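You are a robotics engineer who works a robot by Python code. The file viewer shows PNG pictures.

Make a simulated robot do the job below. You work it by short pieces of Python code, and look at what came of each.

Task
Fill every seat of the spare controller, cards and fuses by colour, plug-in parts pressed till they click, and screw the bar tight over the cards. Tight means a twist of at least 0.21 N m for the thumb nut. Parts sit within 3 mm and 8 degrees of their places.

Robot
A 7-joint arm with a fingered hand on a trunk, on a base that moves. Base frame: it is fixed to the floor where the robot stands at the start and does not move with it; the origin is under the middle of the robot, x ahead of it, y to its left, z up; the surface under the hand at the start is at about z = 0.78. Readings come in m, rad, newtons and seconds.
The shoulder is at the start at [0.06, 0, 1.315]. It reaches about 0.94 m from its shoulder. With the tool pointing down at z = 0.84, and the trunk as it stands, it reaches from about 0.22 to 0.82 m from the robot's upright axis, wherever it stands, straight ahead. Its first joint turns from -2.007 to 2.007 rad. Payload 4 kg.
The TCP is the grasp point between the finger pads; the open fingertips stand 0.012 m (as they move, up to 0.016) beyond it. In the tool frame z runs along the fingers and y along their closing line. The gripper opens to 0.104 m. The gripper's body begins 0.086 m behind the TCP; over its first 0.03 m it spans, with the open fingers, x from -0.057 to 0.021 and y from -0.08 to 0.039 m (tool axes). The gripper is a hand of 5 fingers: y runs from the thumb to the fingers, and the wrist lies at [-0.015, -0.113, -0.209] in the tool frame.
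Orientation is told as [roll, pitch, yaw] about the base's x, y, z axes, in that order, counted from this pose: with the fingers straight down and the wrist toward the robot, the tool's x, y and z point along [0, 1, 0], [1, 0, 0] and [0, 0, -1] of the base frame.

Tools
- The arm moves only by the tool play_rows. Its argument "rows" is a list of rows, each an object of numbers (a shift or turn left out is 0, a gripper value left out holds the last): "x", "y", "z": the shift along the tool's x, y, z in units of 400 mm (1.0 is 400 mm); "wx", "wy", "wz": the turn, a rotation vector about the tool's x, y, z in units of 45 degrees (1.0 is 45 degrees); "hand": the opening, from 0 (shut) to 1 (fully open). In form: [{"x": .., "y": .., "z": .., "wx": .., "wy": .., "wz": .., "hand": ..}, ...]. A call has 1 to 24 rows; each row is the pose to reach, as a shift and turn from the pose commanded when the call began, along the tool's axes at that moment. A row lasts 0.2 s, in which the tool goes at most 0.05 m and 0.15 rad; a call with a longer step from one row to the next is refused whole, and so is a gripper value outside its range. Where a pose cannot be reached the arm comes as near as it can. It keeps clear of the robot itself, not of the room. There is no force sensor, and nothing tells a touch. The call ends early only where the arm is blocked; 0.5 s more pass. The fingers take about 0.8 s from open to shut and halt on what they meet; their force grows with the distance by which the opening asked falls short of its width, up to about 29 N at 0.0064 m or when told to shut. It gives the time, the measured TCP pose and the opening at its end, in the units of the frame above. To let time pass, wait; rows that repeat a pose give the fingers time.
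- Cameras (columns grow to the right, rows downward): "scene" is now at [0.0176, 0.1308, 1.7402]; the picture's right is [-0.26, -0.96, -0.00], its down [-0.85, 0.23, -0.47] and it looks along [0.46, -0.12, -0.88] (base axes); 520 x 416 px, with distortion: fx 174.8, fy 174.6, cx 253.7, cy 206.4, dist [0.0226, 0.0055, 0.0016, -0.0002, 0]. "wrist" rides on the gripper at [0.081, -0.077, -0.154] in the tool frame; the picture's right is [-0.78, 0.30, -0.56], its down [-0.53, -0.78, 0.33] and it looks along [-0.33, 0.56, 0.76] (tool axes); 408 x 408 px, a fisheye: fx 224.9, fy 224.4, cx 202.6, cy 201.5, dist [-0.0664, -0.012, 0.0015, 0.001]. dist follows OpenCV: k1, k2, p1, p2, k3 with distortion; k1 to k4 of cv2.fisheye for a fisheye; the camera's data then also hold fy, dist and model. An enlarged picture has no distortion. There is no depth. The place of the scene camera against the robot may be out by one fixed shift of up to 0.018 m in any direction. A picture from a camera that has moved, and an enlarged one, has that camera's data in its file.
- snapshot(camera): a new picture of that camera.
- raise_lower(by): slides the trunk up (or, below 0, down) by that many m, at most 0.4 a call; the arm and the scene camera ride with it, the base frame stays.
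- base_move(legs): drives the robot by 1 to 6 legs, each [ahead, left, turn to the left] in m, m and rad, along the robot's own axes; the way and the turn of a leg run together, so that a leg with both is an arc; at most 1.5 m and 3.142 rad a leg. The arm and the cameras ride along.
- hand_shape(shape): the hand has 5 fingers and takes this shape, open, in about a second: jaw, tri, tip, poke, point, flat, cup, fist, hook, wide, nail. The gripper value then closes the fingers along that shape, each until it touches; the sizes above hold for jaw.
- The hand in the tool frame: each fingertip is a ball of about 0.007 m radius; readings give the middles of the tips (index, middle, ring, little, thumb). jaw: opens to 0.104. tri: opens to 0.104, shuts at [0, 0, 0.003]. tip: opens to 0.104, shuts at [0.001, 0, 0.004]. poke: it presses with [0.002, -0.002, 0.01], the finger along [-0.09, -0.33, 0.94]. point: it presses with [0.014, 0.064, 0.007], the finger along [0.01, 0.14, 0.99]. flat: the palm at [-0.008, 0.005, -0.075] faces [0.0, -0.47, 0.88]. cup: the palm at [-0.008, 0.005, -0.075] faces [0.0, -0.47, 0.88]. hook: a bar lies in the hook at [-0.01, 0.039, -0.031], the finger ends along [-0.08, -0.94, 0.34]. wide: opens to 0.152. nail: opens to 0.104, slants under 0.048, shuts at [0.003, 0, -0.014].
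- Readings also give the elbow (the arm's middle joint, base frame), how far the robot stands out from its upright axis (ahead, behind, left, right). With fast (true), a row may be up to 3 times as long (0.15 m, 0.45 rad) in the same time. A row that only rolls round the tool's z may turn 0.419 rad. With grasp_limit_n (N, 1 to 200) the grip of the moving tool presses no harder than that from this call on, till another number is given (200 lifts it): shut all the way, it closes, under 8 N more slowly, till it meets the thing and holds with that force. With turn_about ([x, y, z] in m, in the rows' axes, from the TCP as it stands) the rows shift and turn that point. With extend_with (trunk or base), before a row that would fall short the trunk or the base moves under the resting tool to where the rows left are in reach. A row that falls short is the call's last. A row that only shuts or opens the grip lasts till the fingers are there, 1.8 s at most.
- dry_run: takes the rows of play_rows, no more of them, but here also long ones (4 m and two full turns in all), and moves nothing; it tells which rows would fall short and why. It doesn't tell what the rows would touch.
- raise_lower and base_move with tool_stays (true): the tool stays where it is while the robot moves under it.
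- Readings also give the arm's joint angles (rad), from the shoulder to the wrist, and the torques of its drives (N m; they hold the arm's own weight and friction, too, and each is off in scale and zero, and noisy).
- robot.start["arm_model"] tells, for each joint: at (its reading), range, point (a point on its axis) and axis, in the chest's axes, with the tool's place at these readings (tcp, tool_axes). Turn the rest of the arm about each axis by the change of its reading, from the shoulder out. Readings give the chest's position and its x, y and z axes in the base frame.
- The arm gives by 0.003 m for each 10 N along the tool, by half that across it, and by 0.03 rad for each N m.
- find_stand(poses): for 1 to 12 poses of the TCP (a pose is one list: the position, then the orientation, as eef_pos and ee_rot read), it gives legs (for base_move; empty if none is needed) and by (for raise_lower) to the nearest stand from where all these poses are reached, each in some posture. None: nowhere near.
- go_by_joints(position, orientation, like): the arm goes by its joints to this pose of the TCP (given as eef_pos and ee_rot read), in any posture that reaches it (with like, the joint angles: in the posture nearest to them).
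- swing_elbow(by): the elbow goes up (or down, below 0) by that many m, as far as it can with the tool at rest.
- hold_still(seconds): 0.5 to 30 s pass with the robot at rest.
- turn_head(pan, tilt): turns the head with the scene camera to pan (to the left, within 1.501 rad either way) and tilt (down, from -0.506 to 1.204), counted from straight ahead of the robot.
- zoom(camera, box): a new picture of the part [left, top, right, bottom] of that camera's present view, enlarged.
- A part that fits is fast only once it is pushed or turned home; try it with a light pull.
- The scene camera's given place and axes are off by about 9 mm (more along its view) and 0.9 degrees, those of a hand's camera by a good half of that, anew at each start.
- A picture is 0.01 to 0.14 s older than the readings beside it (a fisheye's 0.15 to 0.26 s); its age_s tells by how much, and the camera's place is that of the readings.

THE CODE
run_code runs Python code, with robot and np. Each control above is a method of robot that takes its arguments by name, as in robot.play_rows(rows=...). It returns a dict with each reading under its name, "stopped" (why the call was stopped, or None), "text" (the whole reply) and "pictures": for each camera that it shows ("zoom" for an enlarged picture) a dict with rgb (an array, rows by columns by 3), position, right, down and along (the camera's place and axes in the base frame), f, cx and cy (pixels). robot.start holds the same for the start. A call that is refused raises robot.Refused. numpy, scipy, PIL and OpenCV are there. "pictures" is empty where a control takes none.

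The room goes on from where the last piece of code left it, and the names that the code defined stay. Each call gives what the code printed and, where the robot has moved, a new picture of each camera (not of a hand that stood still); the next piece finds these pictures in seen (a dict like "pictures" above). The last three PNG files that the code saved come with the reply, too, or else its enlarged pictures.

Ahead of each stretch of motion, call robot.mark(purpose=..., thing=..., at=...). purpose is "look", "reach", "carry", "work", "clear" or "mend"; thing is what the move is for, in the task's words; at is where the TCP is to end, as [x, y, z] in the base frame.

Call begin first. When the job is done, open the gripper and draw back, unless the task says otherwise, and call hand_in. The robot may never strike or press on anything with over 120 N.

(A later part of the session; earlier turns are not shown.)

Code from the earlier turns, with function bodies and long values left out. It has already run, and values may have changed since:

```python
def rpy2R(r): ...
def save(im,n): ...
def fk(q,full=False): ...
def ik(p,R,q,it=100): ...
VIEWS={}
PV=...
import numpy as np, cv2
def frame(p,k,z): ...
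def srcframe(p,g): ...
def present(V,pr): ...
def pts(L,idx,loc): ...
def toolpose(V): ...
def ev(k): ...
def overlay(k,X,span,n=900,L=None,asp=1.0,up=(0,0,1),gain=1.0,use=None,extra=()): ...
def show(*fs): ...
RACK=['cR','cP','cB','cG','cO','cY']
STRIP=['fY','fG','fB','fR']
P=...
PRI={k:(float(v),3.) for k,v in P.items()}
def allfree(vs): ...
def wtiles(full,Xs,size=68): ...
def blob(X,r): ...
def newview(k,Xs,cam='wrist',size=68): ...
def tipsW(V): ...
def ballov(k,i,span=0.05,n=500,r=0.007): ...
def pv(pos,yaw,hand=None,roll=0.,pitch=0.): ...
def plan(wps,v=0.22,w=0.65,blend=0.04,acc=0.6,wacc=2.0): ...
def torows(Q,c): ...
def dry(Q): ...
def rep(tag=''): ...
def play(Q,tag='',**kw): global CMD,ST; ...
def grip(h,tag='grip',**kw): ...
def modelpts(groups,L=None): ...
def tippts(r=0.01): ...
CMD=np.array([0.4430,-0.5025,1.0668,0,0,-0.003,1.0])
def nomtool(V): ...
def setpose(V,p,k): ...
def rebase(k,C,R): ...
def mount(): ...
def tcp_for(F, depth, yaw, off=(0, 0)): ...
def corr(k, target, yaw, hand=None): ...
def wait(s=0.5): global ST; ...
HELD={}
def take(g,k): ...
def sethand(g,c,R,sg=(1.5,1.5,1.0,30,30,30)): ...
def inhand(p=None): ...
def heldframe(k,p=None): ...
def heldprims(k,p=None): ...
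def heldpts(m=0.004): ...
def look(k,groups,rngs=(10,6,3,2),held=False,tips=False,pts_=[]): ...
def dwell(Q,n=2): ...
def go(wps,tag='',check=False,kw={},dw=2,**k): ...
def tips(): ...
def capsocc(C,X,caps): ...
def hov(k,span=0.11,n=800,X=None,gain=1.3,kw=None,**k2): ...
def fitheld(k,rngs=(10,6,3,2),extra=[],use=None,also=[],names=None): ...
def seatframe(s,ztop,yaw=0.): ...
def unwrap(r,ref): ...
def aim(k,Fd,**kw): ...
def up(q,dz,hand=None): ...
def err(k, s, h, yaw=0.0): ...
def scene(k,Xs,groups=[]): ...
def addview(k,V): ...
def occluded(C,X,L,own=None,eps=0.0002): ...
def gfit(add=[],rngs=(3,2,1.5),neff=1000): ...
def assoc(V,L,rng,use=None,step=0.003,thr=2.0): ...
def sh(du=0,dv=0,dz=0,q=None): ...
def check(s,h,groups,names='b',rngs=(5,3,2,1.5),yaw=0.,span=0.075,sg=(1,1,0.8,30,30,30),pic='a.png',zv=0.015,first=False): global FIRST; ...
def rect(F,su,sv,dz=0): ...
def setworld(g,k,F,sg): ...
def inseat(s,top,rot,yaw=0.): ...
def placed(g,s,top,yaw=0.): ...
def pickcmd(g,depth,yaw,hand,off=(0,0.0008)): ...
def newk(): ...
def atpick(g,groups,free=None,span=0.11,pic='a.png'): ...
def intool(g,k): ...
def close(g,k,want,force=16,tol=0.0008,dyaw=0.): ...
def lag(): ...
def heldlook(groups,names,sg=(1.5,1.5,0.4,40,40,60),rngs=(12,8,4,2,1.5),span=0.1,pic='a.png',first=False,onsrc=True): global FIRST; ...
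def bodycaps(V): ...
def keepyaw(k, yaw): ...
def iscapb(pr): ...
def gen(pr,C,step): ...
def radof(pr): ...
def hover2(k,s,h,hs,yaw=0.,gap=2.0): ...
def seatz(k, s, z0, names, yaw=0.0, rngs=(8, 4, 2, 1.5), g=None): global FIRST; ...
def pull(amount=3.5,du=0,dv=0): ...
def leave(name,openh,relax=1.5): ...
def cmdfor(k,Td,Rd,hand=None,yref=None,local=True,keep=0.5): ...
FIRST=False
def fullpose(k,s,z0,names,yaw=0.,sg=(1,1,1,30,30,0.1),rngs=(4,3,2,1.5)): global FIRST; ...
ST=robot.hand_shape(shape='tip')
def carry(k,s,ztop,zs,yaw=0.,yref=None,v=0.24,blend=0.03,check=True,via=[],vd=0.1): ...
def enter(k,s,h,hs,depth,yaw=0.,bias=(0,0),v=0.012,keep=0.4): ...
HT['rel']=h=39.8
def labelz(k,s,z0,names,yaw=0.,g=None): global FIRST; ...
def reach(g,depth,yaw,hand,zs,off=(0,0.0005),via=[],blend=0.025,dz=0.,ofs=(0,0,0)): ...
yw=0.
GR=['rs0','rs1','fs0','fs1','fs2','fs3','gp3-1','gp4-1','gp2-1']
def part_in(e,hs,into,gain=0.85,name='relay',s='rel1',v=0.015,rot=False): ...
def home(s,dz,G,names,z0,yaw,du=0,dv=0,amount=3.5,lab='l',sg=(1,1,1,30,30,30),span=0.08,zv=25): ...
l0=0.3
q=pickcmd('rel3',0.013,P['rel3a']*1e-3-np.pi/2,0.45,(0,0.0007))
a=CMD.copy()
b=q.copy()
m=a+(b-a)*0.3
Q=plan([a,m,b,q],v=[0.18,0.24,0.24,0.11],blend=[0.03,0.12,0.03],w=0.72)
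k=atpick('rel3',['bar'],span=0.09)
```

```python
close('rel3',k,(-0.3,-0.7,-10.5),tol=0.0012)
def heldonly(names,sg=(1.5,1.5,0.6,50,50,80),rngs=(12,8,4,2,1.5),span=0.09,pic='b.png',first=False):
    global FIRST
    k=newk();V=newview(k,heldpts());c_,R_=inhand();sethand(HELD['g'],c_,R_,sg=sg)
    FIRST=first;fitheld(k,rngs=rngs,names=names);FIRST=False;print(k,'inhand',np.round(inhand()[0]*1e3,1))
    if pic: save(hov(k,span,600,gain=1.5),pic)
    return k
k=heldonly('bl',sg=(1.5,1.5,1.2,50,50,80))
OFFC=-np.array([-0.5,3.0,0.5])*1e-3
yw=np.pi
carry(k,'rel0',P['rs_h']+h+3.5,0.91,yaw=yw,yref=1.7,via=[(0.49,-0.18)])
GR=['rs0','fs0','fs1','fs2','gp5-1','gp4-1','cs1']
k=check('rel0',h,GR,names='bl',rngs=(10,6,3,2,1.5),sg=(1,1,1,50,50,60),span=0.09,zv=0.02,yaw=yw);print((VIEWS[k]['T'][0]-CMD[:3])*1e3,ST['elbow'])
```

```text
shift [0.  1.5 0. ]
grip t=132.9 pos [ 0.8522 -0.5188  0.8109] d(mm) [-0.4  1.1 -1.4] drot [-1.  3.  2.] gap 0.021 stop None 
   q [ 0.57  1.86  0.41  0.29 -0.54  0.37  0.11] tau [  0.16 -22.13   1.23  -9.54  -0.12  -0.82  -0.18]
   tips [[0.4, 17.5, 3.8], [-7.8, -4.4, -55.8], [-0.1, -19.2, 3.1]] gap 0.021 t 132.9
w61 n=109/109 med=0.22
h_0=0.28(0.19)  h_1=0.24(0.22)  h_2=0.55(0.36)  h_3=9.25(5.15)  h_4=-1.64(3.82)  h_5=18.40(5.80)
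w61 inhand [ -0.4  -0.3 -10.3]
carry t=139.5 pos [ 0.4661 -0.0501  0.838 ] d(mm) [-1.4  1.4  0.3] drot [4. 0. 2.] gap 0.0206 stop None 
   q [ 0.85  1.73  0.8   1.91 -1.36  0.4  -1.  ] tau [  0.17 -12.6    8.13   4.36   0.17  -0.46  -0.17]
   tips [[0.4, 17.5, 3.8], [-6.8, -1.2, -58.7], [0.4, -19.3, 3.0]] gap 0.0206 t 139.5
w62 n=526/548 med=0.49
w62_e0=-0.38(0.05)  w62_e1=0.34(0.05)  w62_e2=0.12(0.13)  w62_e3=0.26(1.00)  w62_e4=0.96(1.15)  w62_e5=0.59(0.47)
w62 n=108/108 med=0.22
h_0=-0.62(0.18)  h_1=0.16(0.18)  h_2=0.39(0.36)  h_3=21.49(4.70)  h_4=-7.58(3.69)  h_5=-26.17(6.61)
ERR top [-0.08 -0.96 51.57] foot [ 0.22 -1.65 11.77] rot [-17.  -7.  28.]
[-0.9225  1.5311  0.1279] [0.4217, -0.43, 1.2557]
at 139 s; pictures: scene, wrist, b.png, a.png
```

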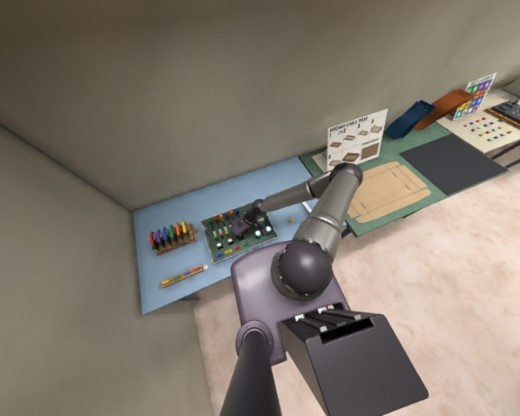

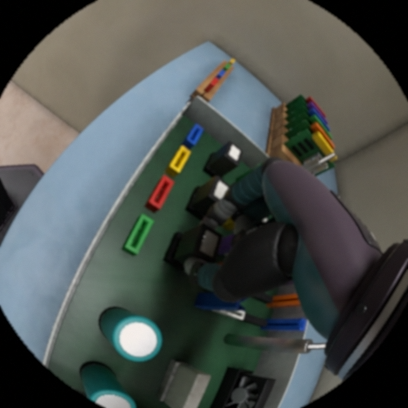

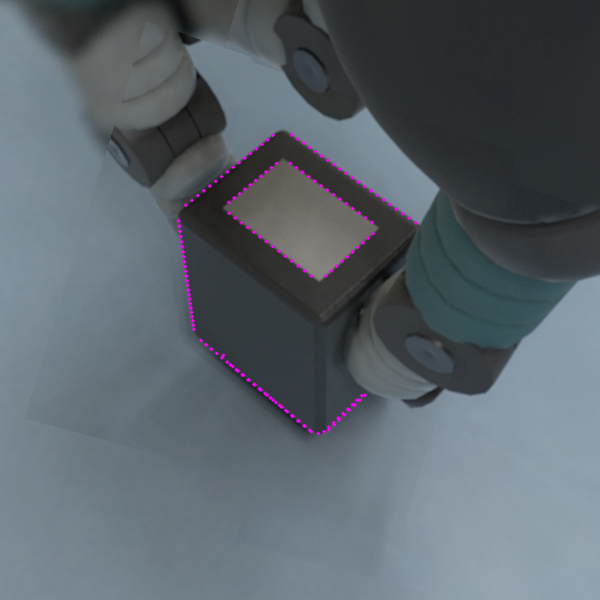

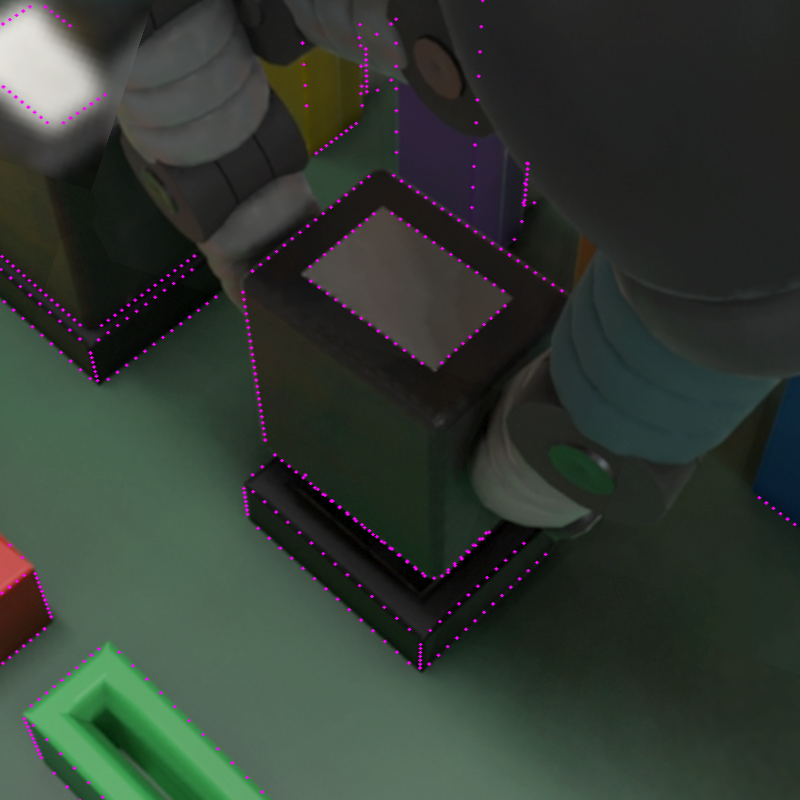

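```python
def hover2(k,s,h,hs,yaw=0.,gap=2.0,keep=1.0):
    go([aim(k,seatframe(s,h+hs+gap,yaw),keep=keep)],'align',v=0.015)
hover2(k,'rel0',h,8.3,yw,gap=1.8)
k=check('rel0',h,GR,names='bl',rngs=(6,3,2,1.5),sg=(1,1,0.6,40,40,40),span=0.09,zv=0.02,yaw=yw)
```

```text
align t=140.3 pos [ 0.4673 -0.0497  0.8366] d(mm) [-0.1  0.7  0.5] drot [-3.  3.  1.] gap 0.0206 stop None 
   q [ 0.85  1.74  0.79  1.9  -1.35  0.39 -1.  ] tau [  0.05 -11.78   7.68   4.11   0.17  -0.53  -0.18]
w63 n=511/538 med=0.45
w63_e0=-0.73(0.05)  w63_e1=0.36(0.04)  w63_e2=-0.44(0.13)  w63_e3=0.39(0.99)  w63_e4=0.25(1.15)  w63_e5=1.46(0.46)
w63 n=107/108 med=0.30
h_0=0.27(0.17)  h_1=-0.04(0.17)  h_2=0.09(0.32)  h_3=-9.44(4.84)  h_4=8.55(3.75)  h_5=11.75(6.90)
ERR top [ 0.08 -0.32 49.76] foot [-0.32 -0.17  9.96] rot [ 4. 10. -9.]
at 140 s; pictures: scene, wrist, a.png
```

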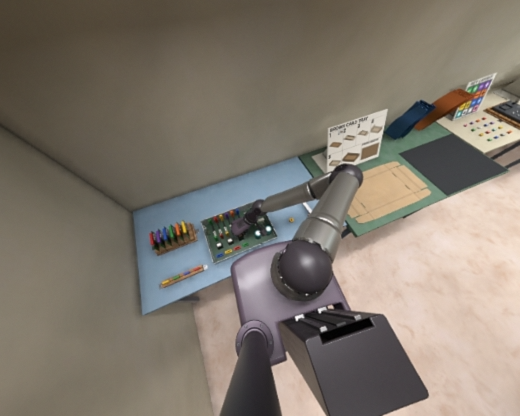

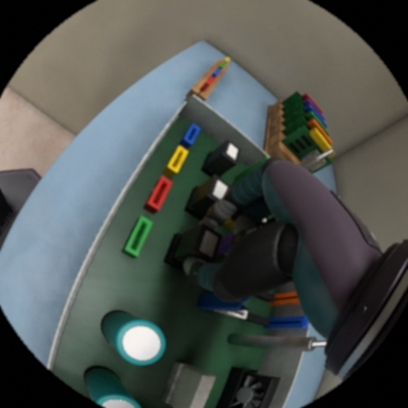

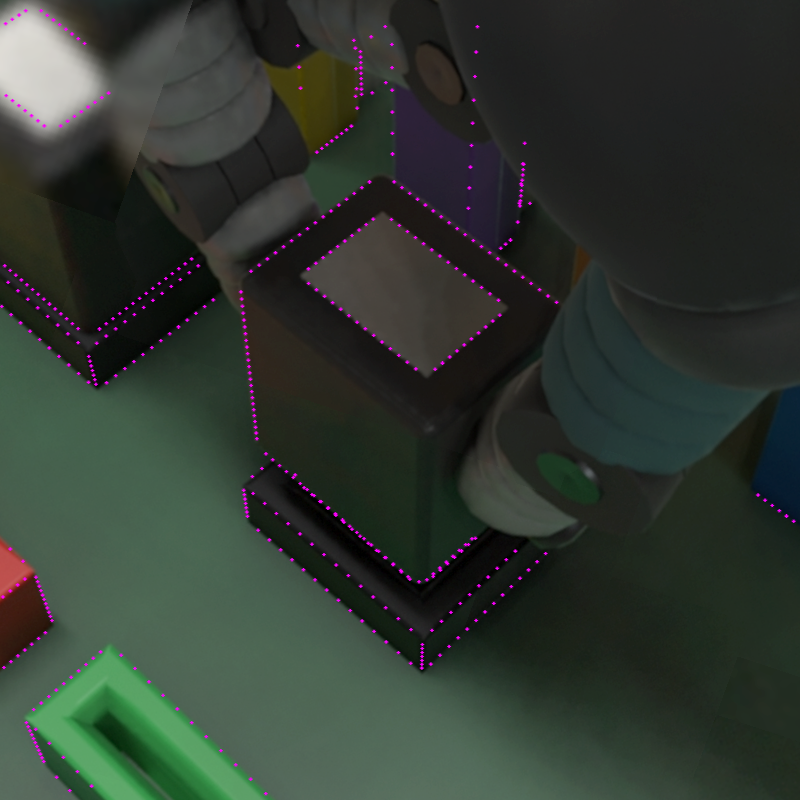

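```python
robot.mark(purpose='work',thing='relay',at=list(seatframe('rel0',30)[0]))
l0=0.3
k=home('rel0',21.5,GR,'bl',40.3,yw,du=-0.4,dv=-0.2)
```

```text
press t=142.4 pos [ 0.4669 -0.0482  0.8244] d(mm) [-0.1  2.4  9.8] drot [-1. -2.  1.] gap 0.0222 stop None 
   q [ 0.85  1.77  0.78  1.87 -1.35  0.38 -1.03] tau [-0.4  -9.23 -0.96 -1.73 -0.73  0.33 -0.4 ]
lag 9.5
   tips [[0.2, 17.2, 4.1], [-6.8, -1.2, -58.7], [0.4, -19.3, 3.0]] gap 0.0222 t 142.4
w64 n=649/677 med=0.52
w64_e0=-0.43(0.04)  w64_e1=0.22(0.04)  w64_e2=-0.15(0.10)  w64_e3=0.37(0.84)  w64_e4=0.30(1.05)  w64_e5=-0.03(0.43)
w64 n=108/108 med=0.30
h_0=0.07(0.25)  h_1=0.08(0.28)  h_2=-0.36(0.44)  h_3=2.76(6.68)  h_4=10.74(5.08)  h_5=5.98(7.62)
ERR top [ 0.1   0.11 40.65] foot [-0.33 -0.    0.86] rot [-3. 11. -6.]
w64 n=40/40 med=0.16
w64 z if centred 40.86
pull t=143.5 pos [ 0.468  -0.0489  0.8277] d(mm) [ 0.7  1.6 -1.4] drot [-3.  1.  3.] gap 0.0205 stop None 
   q [ 0.84  1.75  0.78  1.88 -1.35  0.38 -1.01] tau [ -0.19 -11.86   8.84   7.28   0.47  -0.58  -0.07]
lag -1.7
w65 n=617/638 med=0.50
w65_e0=-1.11(0.04)  w65_e1=0.97(0.04)  w65_e2=-0.44(0.10)  w65_e3=-0.22(0.83)  w65_e4=0.57(1.05)  w65_e5=1.17(0.43)
w65 n=109/109 med=0.30
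h_0=0.04(0.22)  h_1=0.11(0.23)  h_2=-0.33(0.40)  h_3=4.14(6.34)  h_4=9.86(4.77)  h_5=6.27(7.23)
ERR top [ 0.09  0.15 40.63] foot [-0.31 -0.01  0.83] rot [-4. 10. -6.]
w65 n=40/40 med=0.19
w65 z if centred 40.86
true-cmd [-0.4428  2.5448 -2.2069] rise 0.00
at 144 s; pictures: scene, wrist, a.png
```

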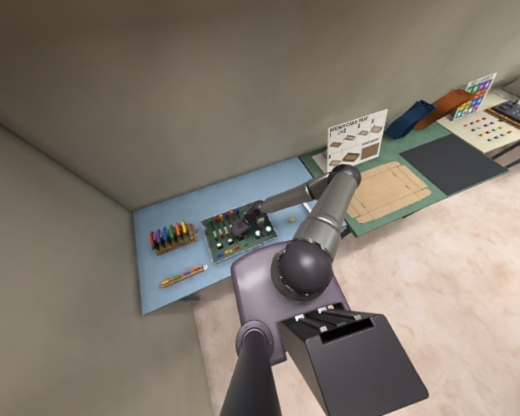

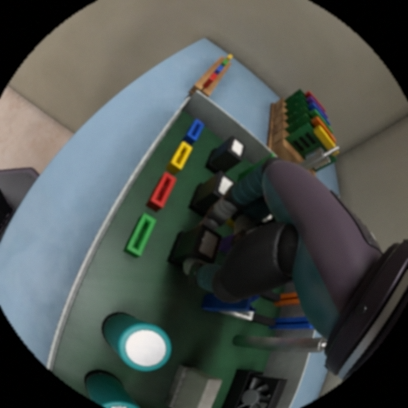

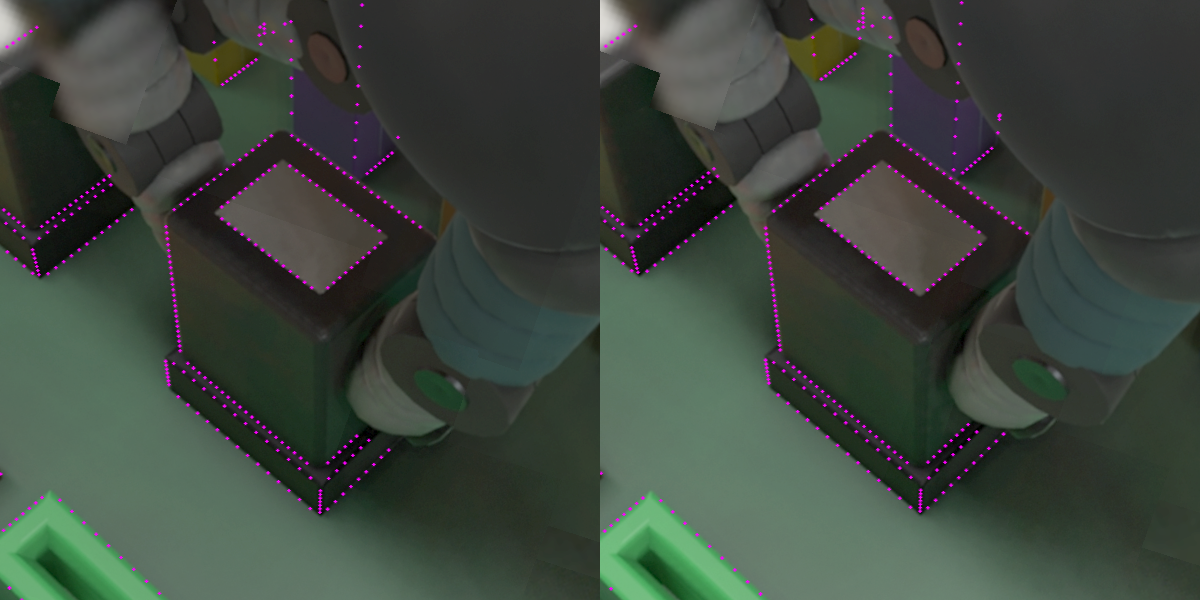

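```python
placed('rel3','rel0',40.6)
leave('relay',0.35,relax=1.0)
F=srcframe(P,'fG');robot.mark(purpose='reach',thing='green fuse',at=list(F[0]-[0,0,0.004]))
a=CMD.copy();a[2]=0.90;b=pv([0.358,0.285,0.885],0.126,0.9)
Q=plan([a,b],v=[0.18,0.24],blend=0.03,w=0.72);print(len(Q),dry(np.r_[Q,[pv([0.357,0.30,0.813],0.126)],[pv([0.35,0.35,0.813],0.126)]]))
```

```text
open t=144.9 pos [ 0.466  -0.0477  0.8282] d(mm) [-1.3  2.8  0.1] drot [-3.  5.  1.] gap 0.0373 stop None 
   q [ 0.84  1.75  0.78  1.88 -1.35  0.38 -1.01] tau [  0.2  -12.05   7.6    4.1    0.17  -0.46  -0.2 ]
15 would fall short: row 8, 9, 10, 11, 12, 13, 14, 15, 16, 17 (row 8: the arm would meet the robot's body; short by 0.017 m and 0.07 rad; another posture of the arm reaches the last pose; with extend_with the robot looks for a place from which the rows are in reach)
fingertips at the last pose, as now bent (base frame): [[0.375, 0.355, 0.809], [0.347, 0.343, 0.862], [0.347, 0.326, 0.871], [0.346, 0.314, 0.878], [0.323, 0.348, 0.811]]
at 145 s; pictures: scene, wrist
```

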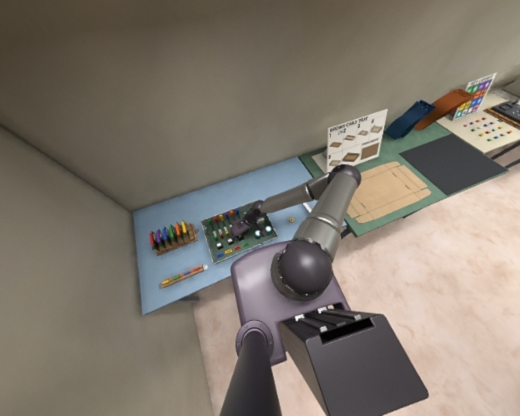

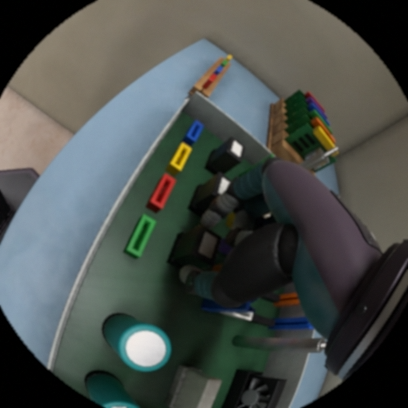

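```python
a=CMD.copy();a[2]=0.90
for name,W in dict(
 late=[a,pv([0.42,0.2,0.90],1.3),pv([0.358,0.285,0.885],0.126)],
 early=[a,pv([0.47,0.0,0.95],0.3),pv([0.358,0.285,0.885],0.126)],
 wide=[up(a,0.05),pv([0.50,0.25,0.96],0.9),pv([0.358,0.285,0.885],0.126)],
 high=[up(a,0.05),pv([0.358,0.285,0.93],0.126)]).items():
    Q=plan(W,v=0.24,blend=0.05,w=0.72);print(name,len(Q),dry(Q).split('\n')[0])
B=np.array(ST['chest position'])
for nm,p_,y_ in (('seatG',[0.424,-0.063,0.82],0.125),('seatB',[0.406,0.08,0.82],0.125),('fR',[0.369,0.2,0.813],0.125),('fY',[0.35,0.35,0.813],0.125)):
    qq,e=ik(np.array(p_)-B,rpy2R([0,0,y_]),[-np.arctan2(p_[1]-B[1],p_[0]-0.113-B[0]-0.06),1.45,0,2.0,0,-1,-0.2]);print(nm,np.round(qq,2),e,fk(qq,True)[2][[3,5]]+B)
```

```text
late 16 every row is in reach
early 19 every row is in reach
wide 16 every row is in reach
high 15 every row is in reach
seatG [-0.44  1.57  0.07  2.2   0.26 -1.27  0.14] 0 [[ 0.5085 -0.021   1.3109]
 [ 0.3132 -0.0921  1.0292]]
seatB [-0.89  1.44  0.19  2.02  0.74 -1.    0.11] 0 [[0.4107 0.0984 1.3563]
 [0.2953 0.0509 1.0292]]
fR [-1.2   1.41  0.19  1.73  1.18 -0.81 -0.11] 0 [[0.3189 0.1502 1.3663]
 [0.2583 0.1709 1.0222]]
fY [-1.38  1.49  0.14  1.22  1.76 -0.76 -0.67] 0 [[0.2568 0.1715 1.3382]
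 [0.2393 0.321  1.0221]]
at 145 s; pictures: scene, wrist
```

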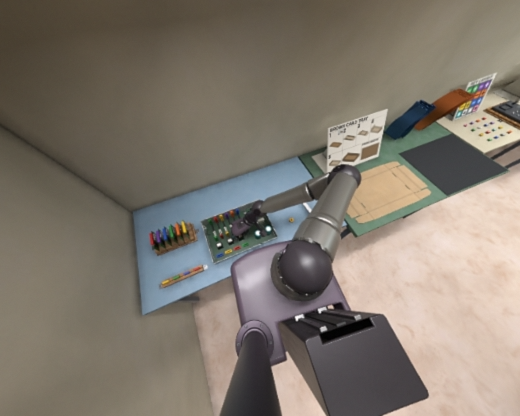

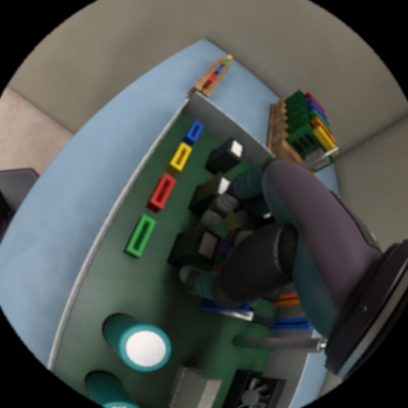

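```python
Q=plan([a,pv([0.42,0.18,0.90],1.2,0.6),pv([0.358,0.29,0.875],0.126,0.9)],v=[0.18,0.24,0.24],blend=[0.03,0.1],w=0.72);print(len(Q),dry(Q).split('\n')[0])
play(Q,'to strip')
ST=robot.hand_shape(shape='tri');CMD[6]=1.0;rep('shape');print(ST['elbow'])
k=newk();look(k,['strip']+STRIP+['rack']+RACK,rngs=(14,8,4,2))
save(overlay(k,srcframe(P,'fG')[0],0.2,1000,gain=1.2),'a.png')
save(overlay(k,srcframe(P,'cB')[0]-[0,0,0.04],0.28,1000,gain=1.2),'b.png')
```

```text
16 every row is in reach
to strip t=151.2 pos [0.3578 0.2931 0.8765] d(mm) [-0.2  3.1  1.5] drot [-1.  4.  0.] gap 0.0946 stop None 
   q [-0.69  1.7   1.03  1.59 -2.24  1.48  2.39] tau [  0.35 -16.16   8.31   0.78  -0.67   0.5   -0.16]
shape t=152.2 pos [0.358  0.293  0.8765] d(mm) [0.  3.  1.5] drot [-1.  4.  0.] gap 0.101 stop None 
   q [-0.69  1.7   1.03  1.59 -2.24  1.48  2.39] tau [  0.05 -15.81   8.57   0.43  -0.59   0.58  -0.19]
[0.46, 0.0481, 1.2645]
w66 n=609/625 med=0.81
w66_e0=0.04(0.09)  w66_e1=-0.84(0.11)  w66_e2=-3.01(0.28)  w66_e3=-1.36(0.99)  w66_e4=2.07(1.22)  w66_e5=-0.12(0.53)
at 152 s; pictures: scene, wrist, a.png, b.png
```

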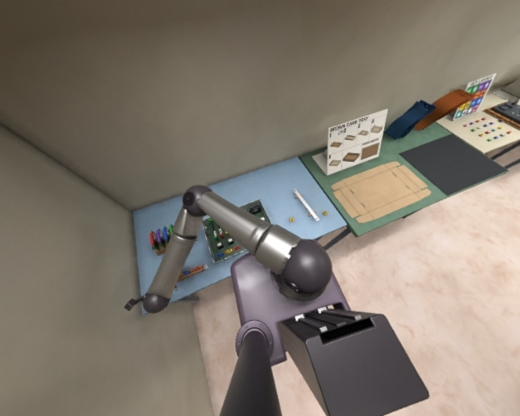

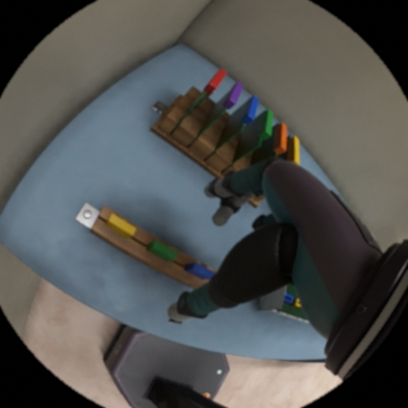

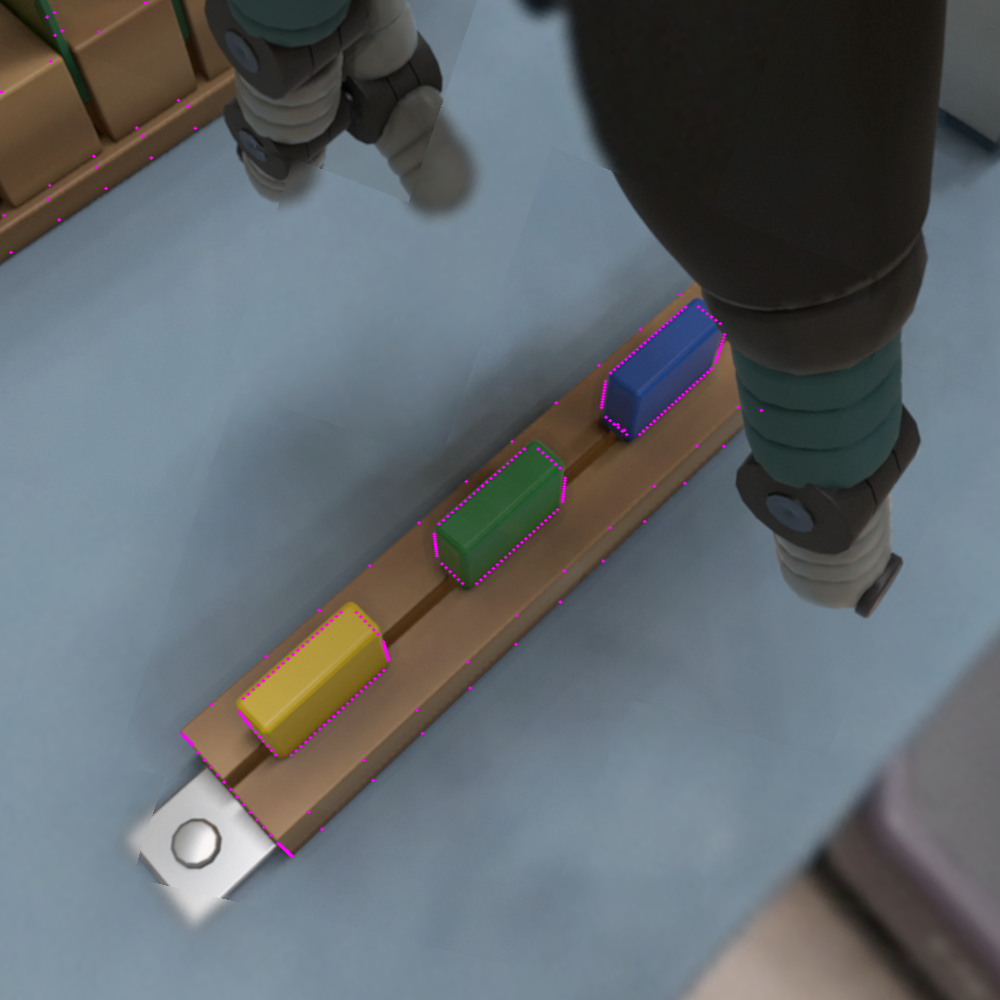

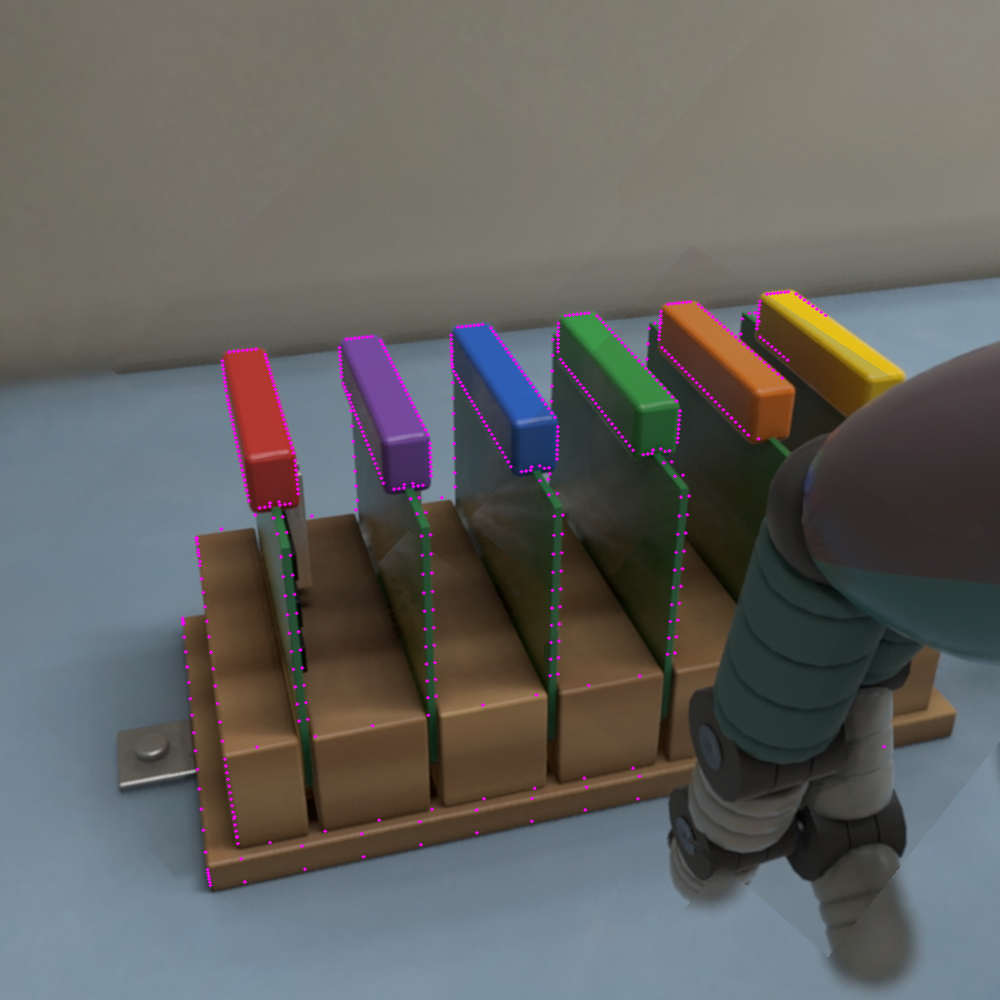

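```python
for k_ in ('fu_u','fu_v','fu_hb','f_top','cd_th','cd_pz','k_top'): PRI[k_]=(P[k_],3.)
gfit(['w66','w48'],rngs=(5,4,3,2,1.5))
show('fx','fy','fa','f_top','f_p','f_h','f_u','fu_u','fu_v','fu_hb',*[g+s for g in STRIP for s in 'xy']);show('kx','ky','ka','k_top','k_p','k_h','k_bh','cd_th','cd_tu','cd_tv','cd_pz','cd_u','cd_v',*[g+s for g in RACK for s in 'xyab']);show(*ev('w66'));show('tz','bz','hew0','hew1')
save(overlay('w66',srcframe(P,'fG')[0],0.15,900,gain=1.2),'a.png')
for g,s_ in (('fG','fuse0'),('fY','fuse2'),('fB','fuse3')):
    q=pickcmd(g,0.008,0.126,0.2);S=pv(seatframe(s_,26)[0],0.125)
    Q=plan([up(q,0.04),q,up(q,0.06),up(S,0.05),S],v=0.24,blend=0.01);print(g,dry(Q).split('\n')[0])
```

```text
w0 n=2231/2301 med=0.30 s0 n=3335/3363 med=0.21 w1 n=969/988 med=0.21 s1 n=3306/3317 med=0.18 w3 n=1552/1576 med=0.29 w4 n=1239/1255 med=0.34 w5c n=390/396 med=0.30 w9 n=642/684 med=0.33 w17 n=281/285 med=0.19 w13 n=426/455 med=0.39 w45 n=307/318 med=0.25 w27 n=713/721 med=0.25 w34 n=641/652 med=0.20 w19 n=602/688 med=0.33 w25 n=162/162 med=0.23 w32 n=155/158 med=0.34 w50 n=747/767 med=0.26 w54 n=930/954 med=0.49 w46 n=236/241 med=0.35 w66 n=642/650 med=0.27 w48 n=877/908 med=0.24
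fx=359.73(0.50)  fy=275.56(0.51)  fa=123.43(1.07)  f_top=40.73(0.29)  f_p=49.98(0.46)  f_h=19.47(0.26)  f_u=29.90(0.10)  fu_u=8.69(0.08)  fu_v=28.55(0.15)  fu_hb=21.51(0.35)  fYx=-0.03(0.12)  fYy=0.04(0.69)  fGx=0.03(0.09)  fGy=0.14(0.30)  fBx=0.05(0.08)  fBy=0.08(0.34)  fRx=0.05(0.10)  fRy=0.09(0.70)
kx=568.13(0.56)  ky=301.52(0.53)  ka=124.99(1.35)  k_top=110.55(0.27)  k_p=32.02(0.24)  k_h=41.09(0.28)  k_bh=10.00(0.34)  cd_th=15.78(0.15)  cd_tu=63.67(0.39)  cd_tv=11.49(0.09)  cd_pz=14.02(0.20)  cd_u=99.94(0.39)  cd_v=1.95(0.08)  cRx=0.23(0.44)  cRy=-0.28(0.62)  cRa=3.72(2.87)  cRb=3.04(6.61)  cPx=0.26(0.39)  cPy=-0.26(0.39)  cPa=1.84(3.00)  cPb=0.34(5.60)  cBx=0.10(0.36)  cBy=-0.32(0.21)  cBa=4.33(3.39)  cBb=1.04(5.25)  cGx=-0.17(0.35)  cGy=-0.26(0.21)  cGa=5.21(4.40)  cGb=2.48(4.50)  cOx=-0.03(0.41)  cOy=-0.21(0.40)  cOa=2.49(10.05)  cOb=0.15(4.52)  cYx=-0.03(0.32)  cYy=-0.30(0.62)  cYa=4.85(10.07)  cYb=-0.09(4.85)
w66_e0=-0.32(0.50)  w66_e1=-0.55(0.51)  w66_e2=-0.97(0.36)  w66_e3=-1.32(1.10)  w66_e4=0.62(1.17)  w66_e5=-0.15(0.83)
tz=782.14(0.44)  bz=796.23(0.41)  hew0=-2.53(0.33)  hew1=5.08(0.34)
fG would fall short: row 8, 9, 10, 11, 12, 13 (row 8: the arm would meet the robot's body; short by 0.01 m and 0.0 rad; another posture of the arm reaches the last pose; with extend_with the robot looks for a place from which the rows are in reach)
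fY would fall short: row 11, 12, 13 (row 11: the arm would meet the robot's body; short by 0.045 m and 0.0 rad; another posture of the arm reaches the last pose; with extend_with the robot looks for a place from which the rows are in reach)
fB every row is in reach
at 152 s; pictures: scene, wrist, a.png
```

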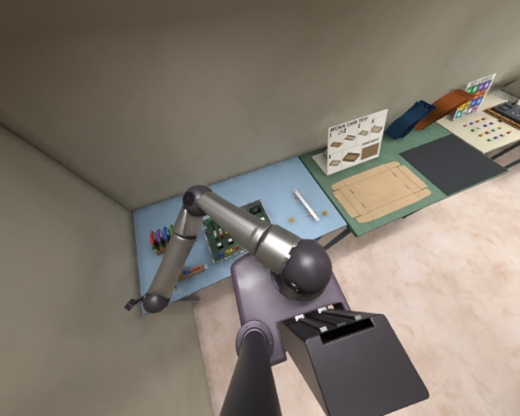

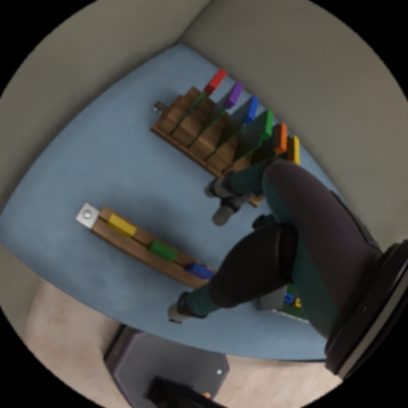

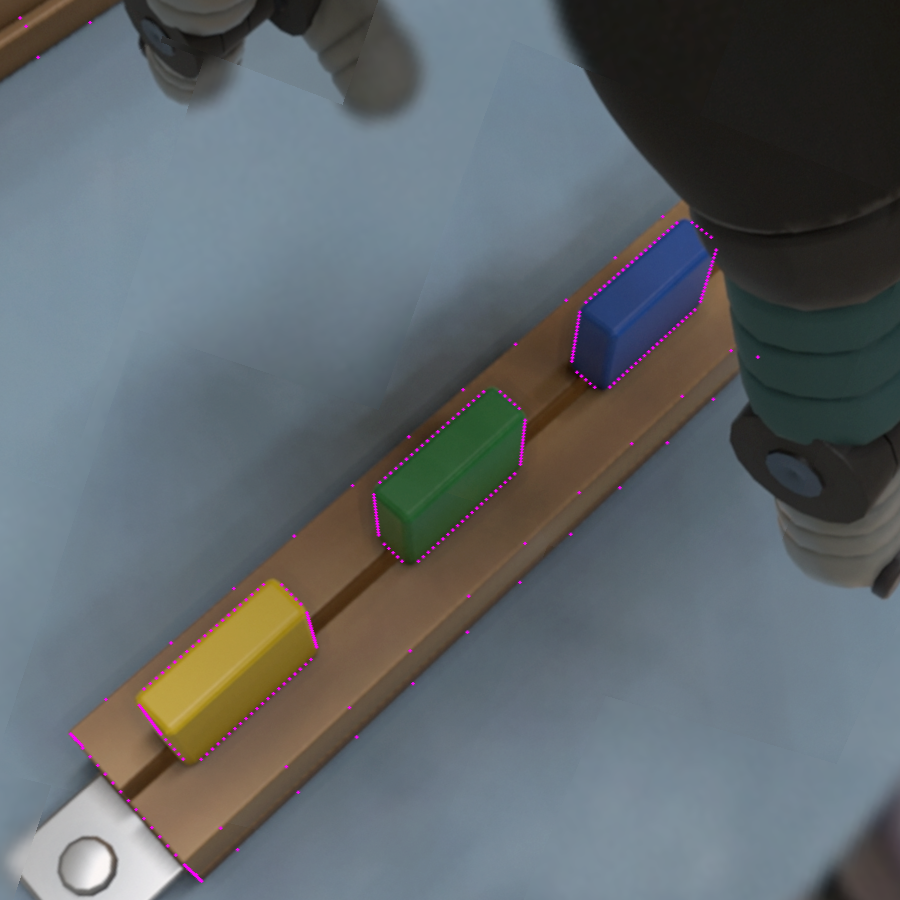

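```python
def vtest(D,W,n=24):
    D=np.array(D);W=[np.r_[w[:3]-D,w[3:]] for w in [CMD.copy()]+W]
    return robot.dry_run(rows=torows(np.array(W[:n]),CMD))['text'].split('\n')[0][:130]
def trip(g,s_):
    q=pickcmd(g,0.008,0.126,0.2);S=pv(seatframe(s_,28)[0],0.125);return [q,up(q,0.05),up(S,0.045),S,up(S,0.045),up(q,0.05)]
for D in ([0,0,0.09],[-0.06,0,0],[-0.1,0,0],[-0.06,0.1,0],[-0.1,0.15,0],[-0.06,0.1,0.06]):
    print(D,vtest(D,trip('fG','fuse0')+trip('fR','fuse1')[:-1]),'|',vtest(D,trip('fY','fuse2')+trip('fB','fuse3')[:-1]))
```

```text
[0, 0, 0.09] would fall short: row 4, 5, 6 (row 4: joint 5, 7 at its end (1 is at the shoulder); short by 0.024 m and 0.017 rad; another postur | every row is in reach
[-0.06, 0, 0] would fall short: row 4, 5, 6 (row 4: joint 5, 7 at its end (1 is at the shoulder); short by 0.013 m and 0.017 rad; another postur | every row is in reach
[-0.1, 0, 0] would fall short: row 4, 5, 6 (row 4: joint 5 at its end (1 is at the shoulder); short by 0.014 m and 0.0 rad; another posture of  | every row is in reach
[-0.06, 0.1, 0] would fall short: row 4, 5, 6, 7, 10, 11, 12 (row 4: joint 5, 7 at its end (1 is at the shoulder); short by 0.116 m and 0.0 rad; a | would fall short: row 4, 5, 6 (row 4: joint 5, 7 at its end (1 is at the shoulder); short by 0.019 m and 0.0 rad; another posture 
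[-0.1, 0.15, 0] would fall short: row 4, 5, 6, 7, 10, 11, 12 (row 4: joint 5 at its end (1 is at the shoulder); short by 0.173 m and 0.0 rad; anot | would fall short: row 4, 5, 6, 7, 10, 11, 12 (row 4: joint 5 at its end (1 is at the shoulder); short by 0.076 m and 0.0 rad; anot
[-0.06, 0.1, 0.06] would fall short: row 4, 5, 6, 7, 10, 11, 12 (row 4: joint 5, 7 at its end (1 is at the shoulder); short by 0.128 m and 0.017 rad; | would fall short: row 4, 5, 6 (row 4: joint 5, 7 at its end (1 is at the shoulder); short by 0.032 m and 0.017 rad; another postur
at 152 s; pictures: scene, wrist
```

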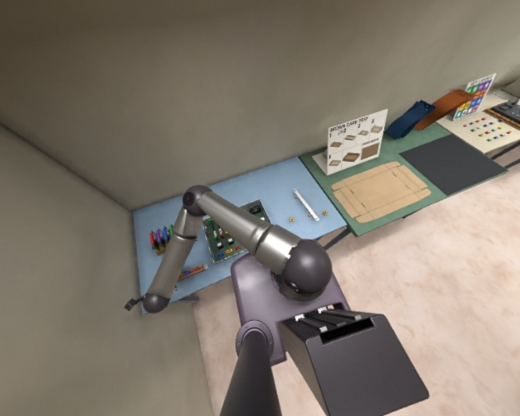

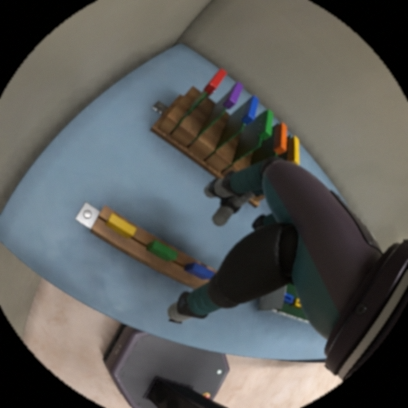

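```python
F=frame(P,'k',P['tz'])
ims=[overlay('w66',F[0]+F[1]@np.array([-0.045,v_*1e-3,0.025]),0.06,500,L=[],gain=2.2) for v_ in (80,48,16)]
save(np.hstack(ims),'a.png')
print(VIEWS['w66']['C'],(VIEWS['w66']['C']-F[0])@F[1])
for j in ('s0','s1','w48'): print(j,(VIEWS[j]['C']-F[0])@F[1])
save(overlay('w19',seatframe('card4',10)[0],0.13,1000,L=[],gain=1.4),'b.png')
```

```text
[0.2773 0.3614 1.025 ] [-0.2811  0.0957  0.2429]
s0 [-0.564  -0.1067  0.956 ]
s1 [-0.455  -0.2934  0.9561]
w48 [-0.2258 -0.2814  0.2074]
at 152 s; pictures: a.png, b.png
```

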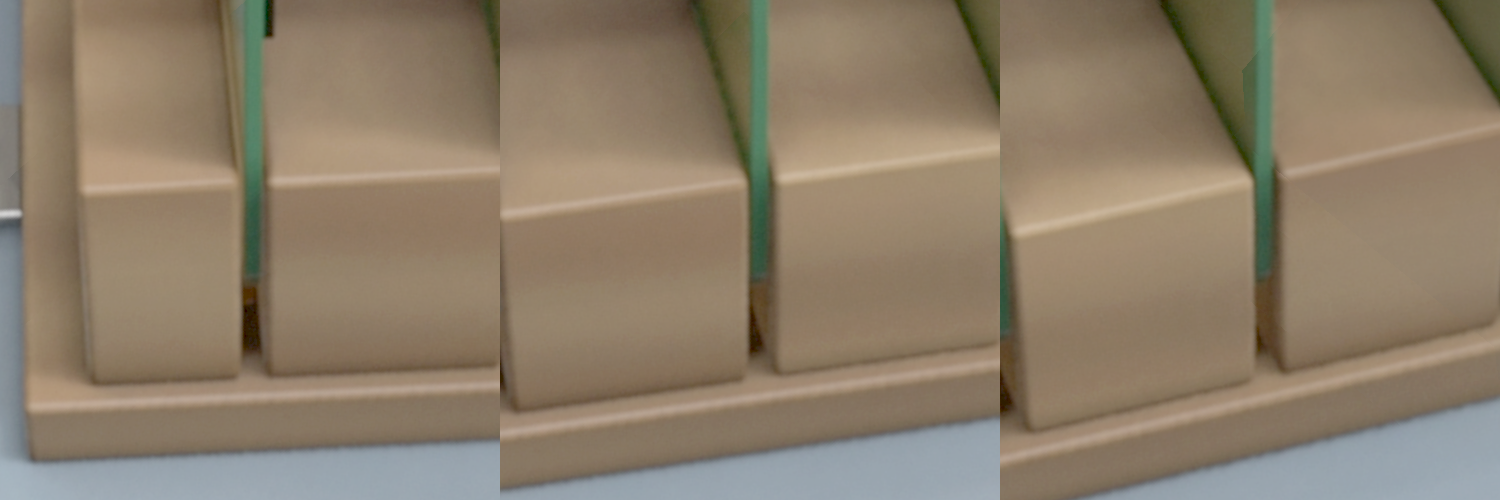

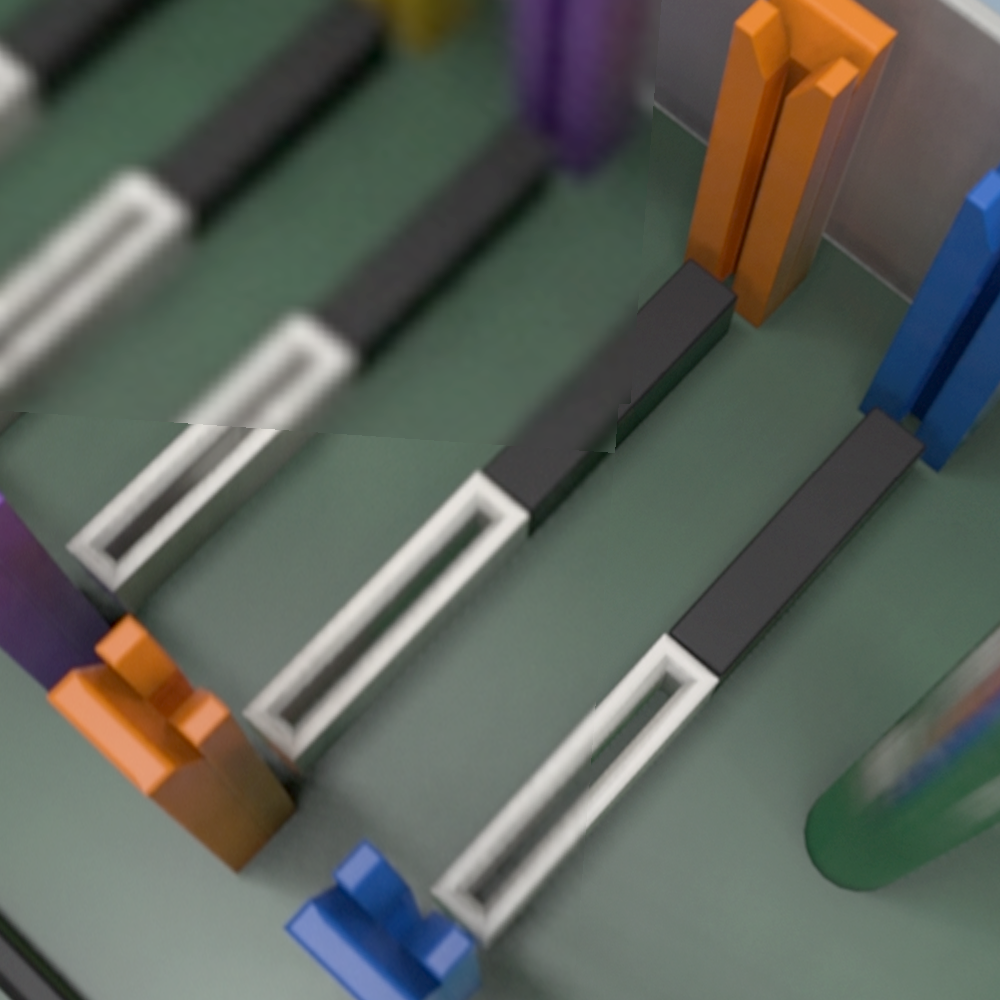

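```python
ims=[]
for j in ('w13','w14'):
    V=VIEWS[j];T,Rt=V['T'];im=overlay(j,T+Rt@[0.005,0,-0.015],0.09,700,L=[],gain=1.4);PV[j]=PV['last'];ims.append(im);print(V['st']['fingertips'])
save(np.hstack(ims),'a.png')
V=VIEWS['w8'];T,Rt=V['T']
im=overlay('s4',T+Rt@[0,0,-0.015],0.11,900,L=[],gain=1.5,extra=[T+Rt@np.array([0.009,y_,z_])*1 for y_ in (-0.03,-0.02,-0.01,0,0.01,0.02,0.03) for z_ in (0.0035,-0.0165,-0.0365)]);save(im,'b.png');print((VIEWS['s4']['C']-T)@Rt)
```

```text
[[0.0089, 0.0158, 0.0037], [-0.0088, 0.0153, 0.0039], [-0.025, -0.0057, -0.0561], [-0.0366, -0.0072, -0.0624], [0.0013, -0.017, 0.0027]]
[[0.0078, 0.0122, 0.0034], [-0.0089, 0.0124, 0.0041], [-0.0252, -0.0038, -0.0662], [-0.0367, -0.0056, -0.0713], [-0.0001, -0.012, 0.0023]]
[ 0.4925 -0.0348 -0.9188]
at 152 s; pictures: a.png, b.png
```

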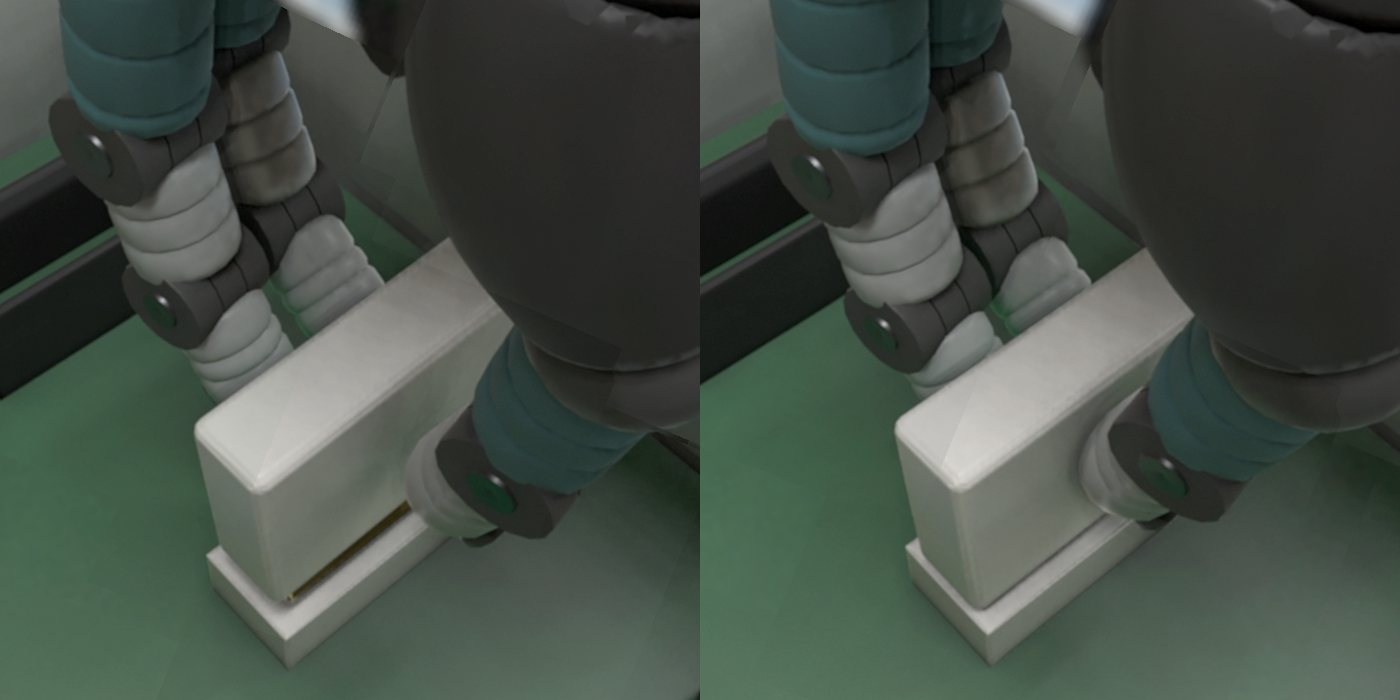

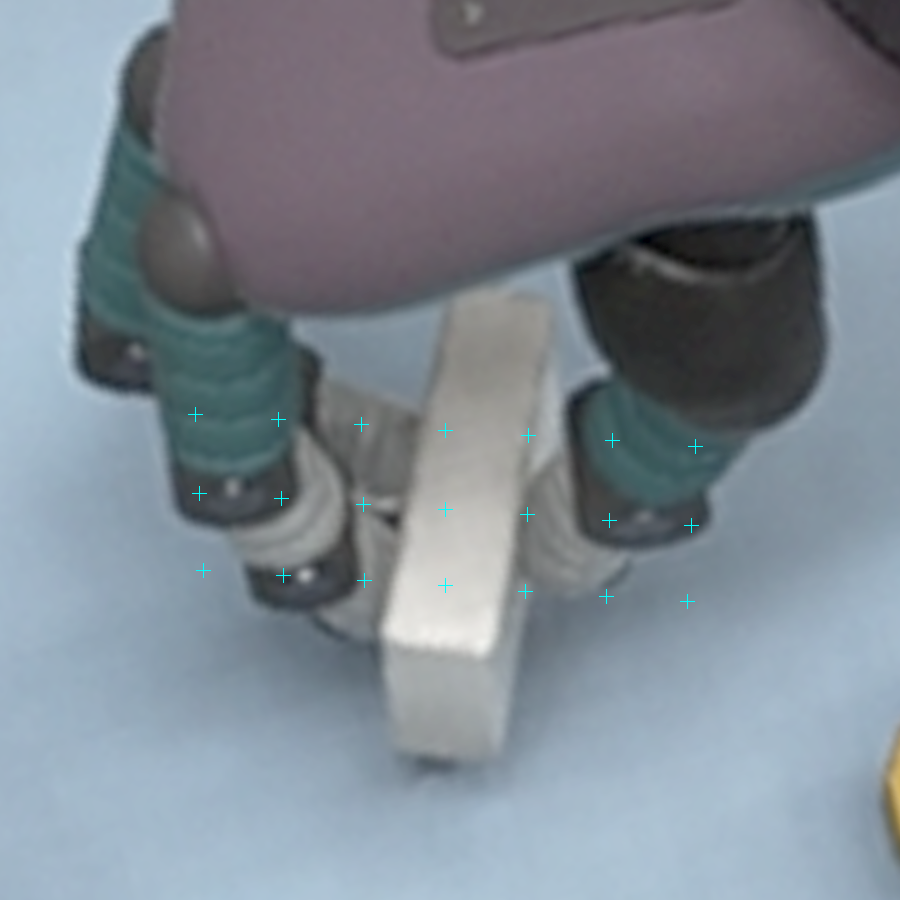

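```python
from PIL import Image
r=robot.zoom(camera='scene',box=[130,110,390,318]); Image.fromarray(r['pictures']['zoom']['rgb']).save('a.png')
r=robot.snapshot(camera='wrist'); Image.fromarray(r['pictures']['wrist']['rgb']).resize((816,816)).save('b.png')
print(r['text'])
```

```text
taken
at 152 s; pictures: a.png, b.png
```

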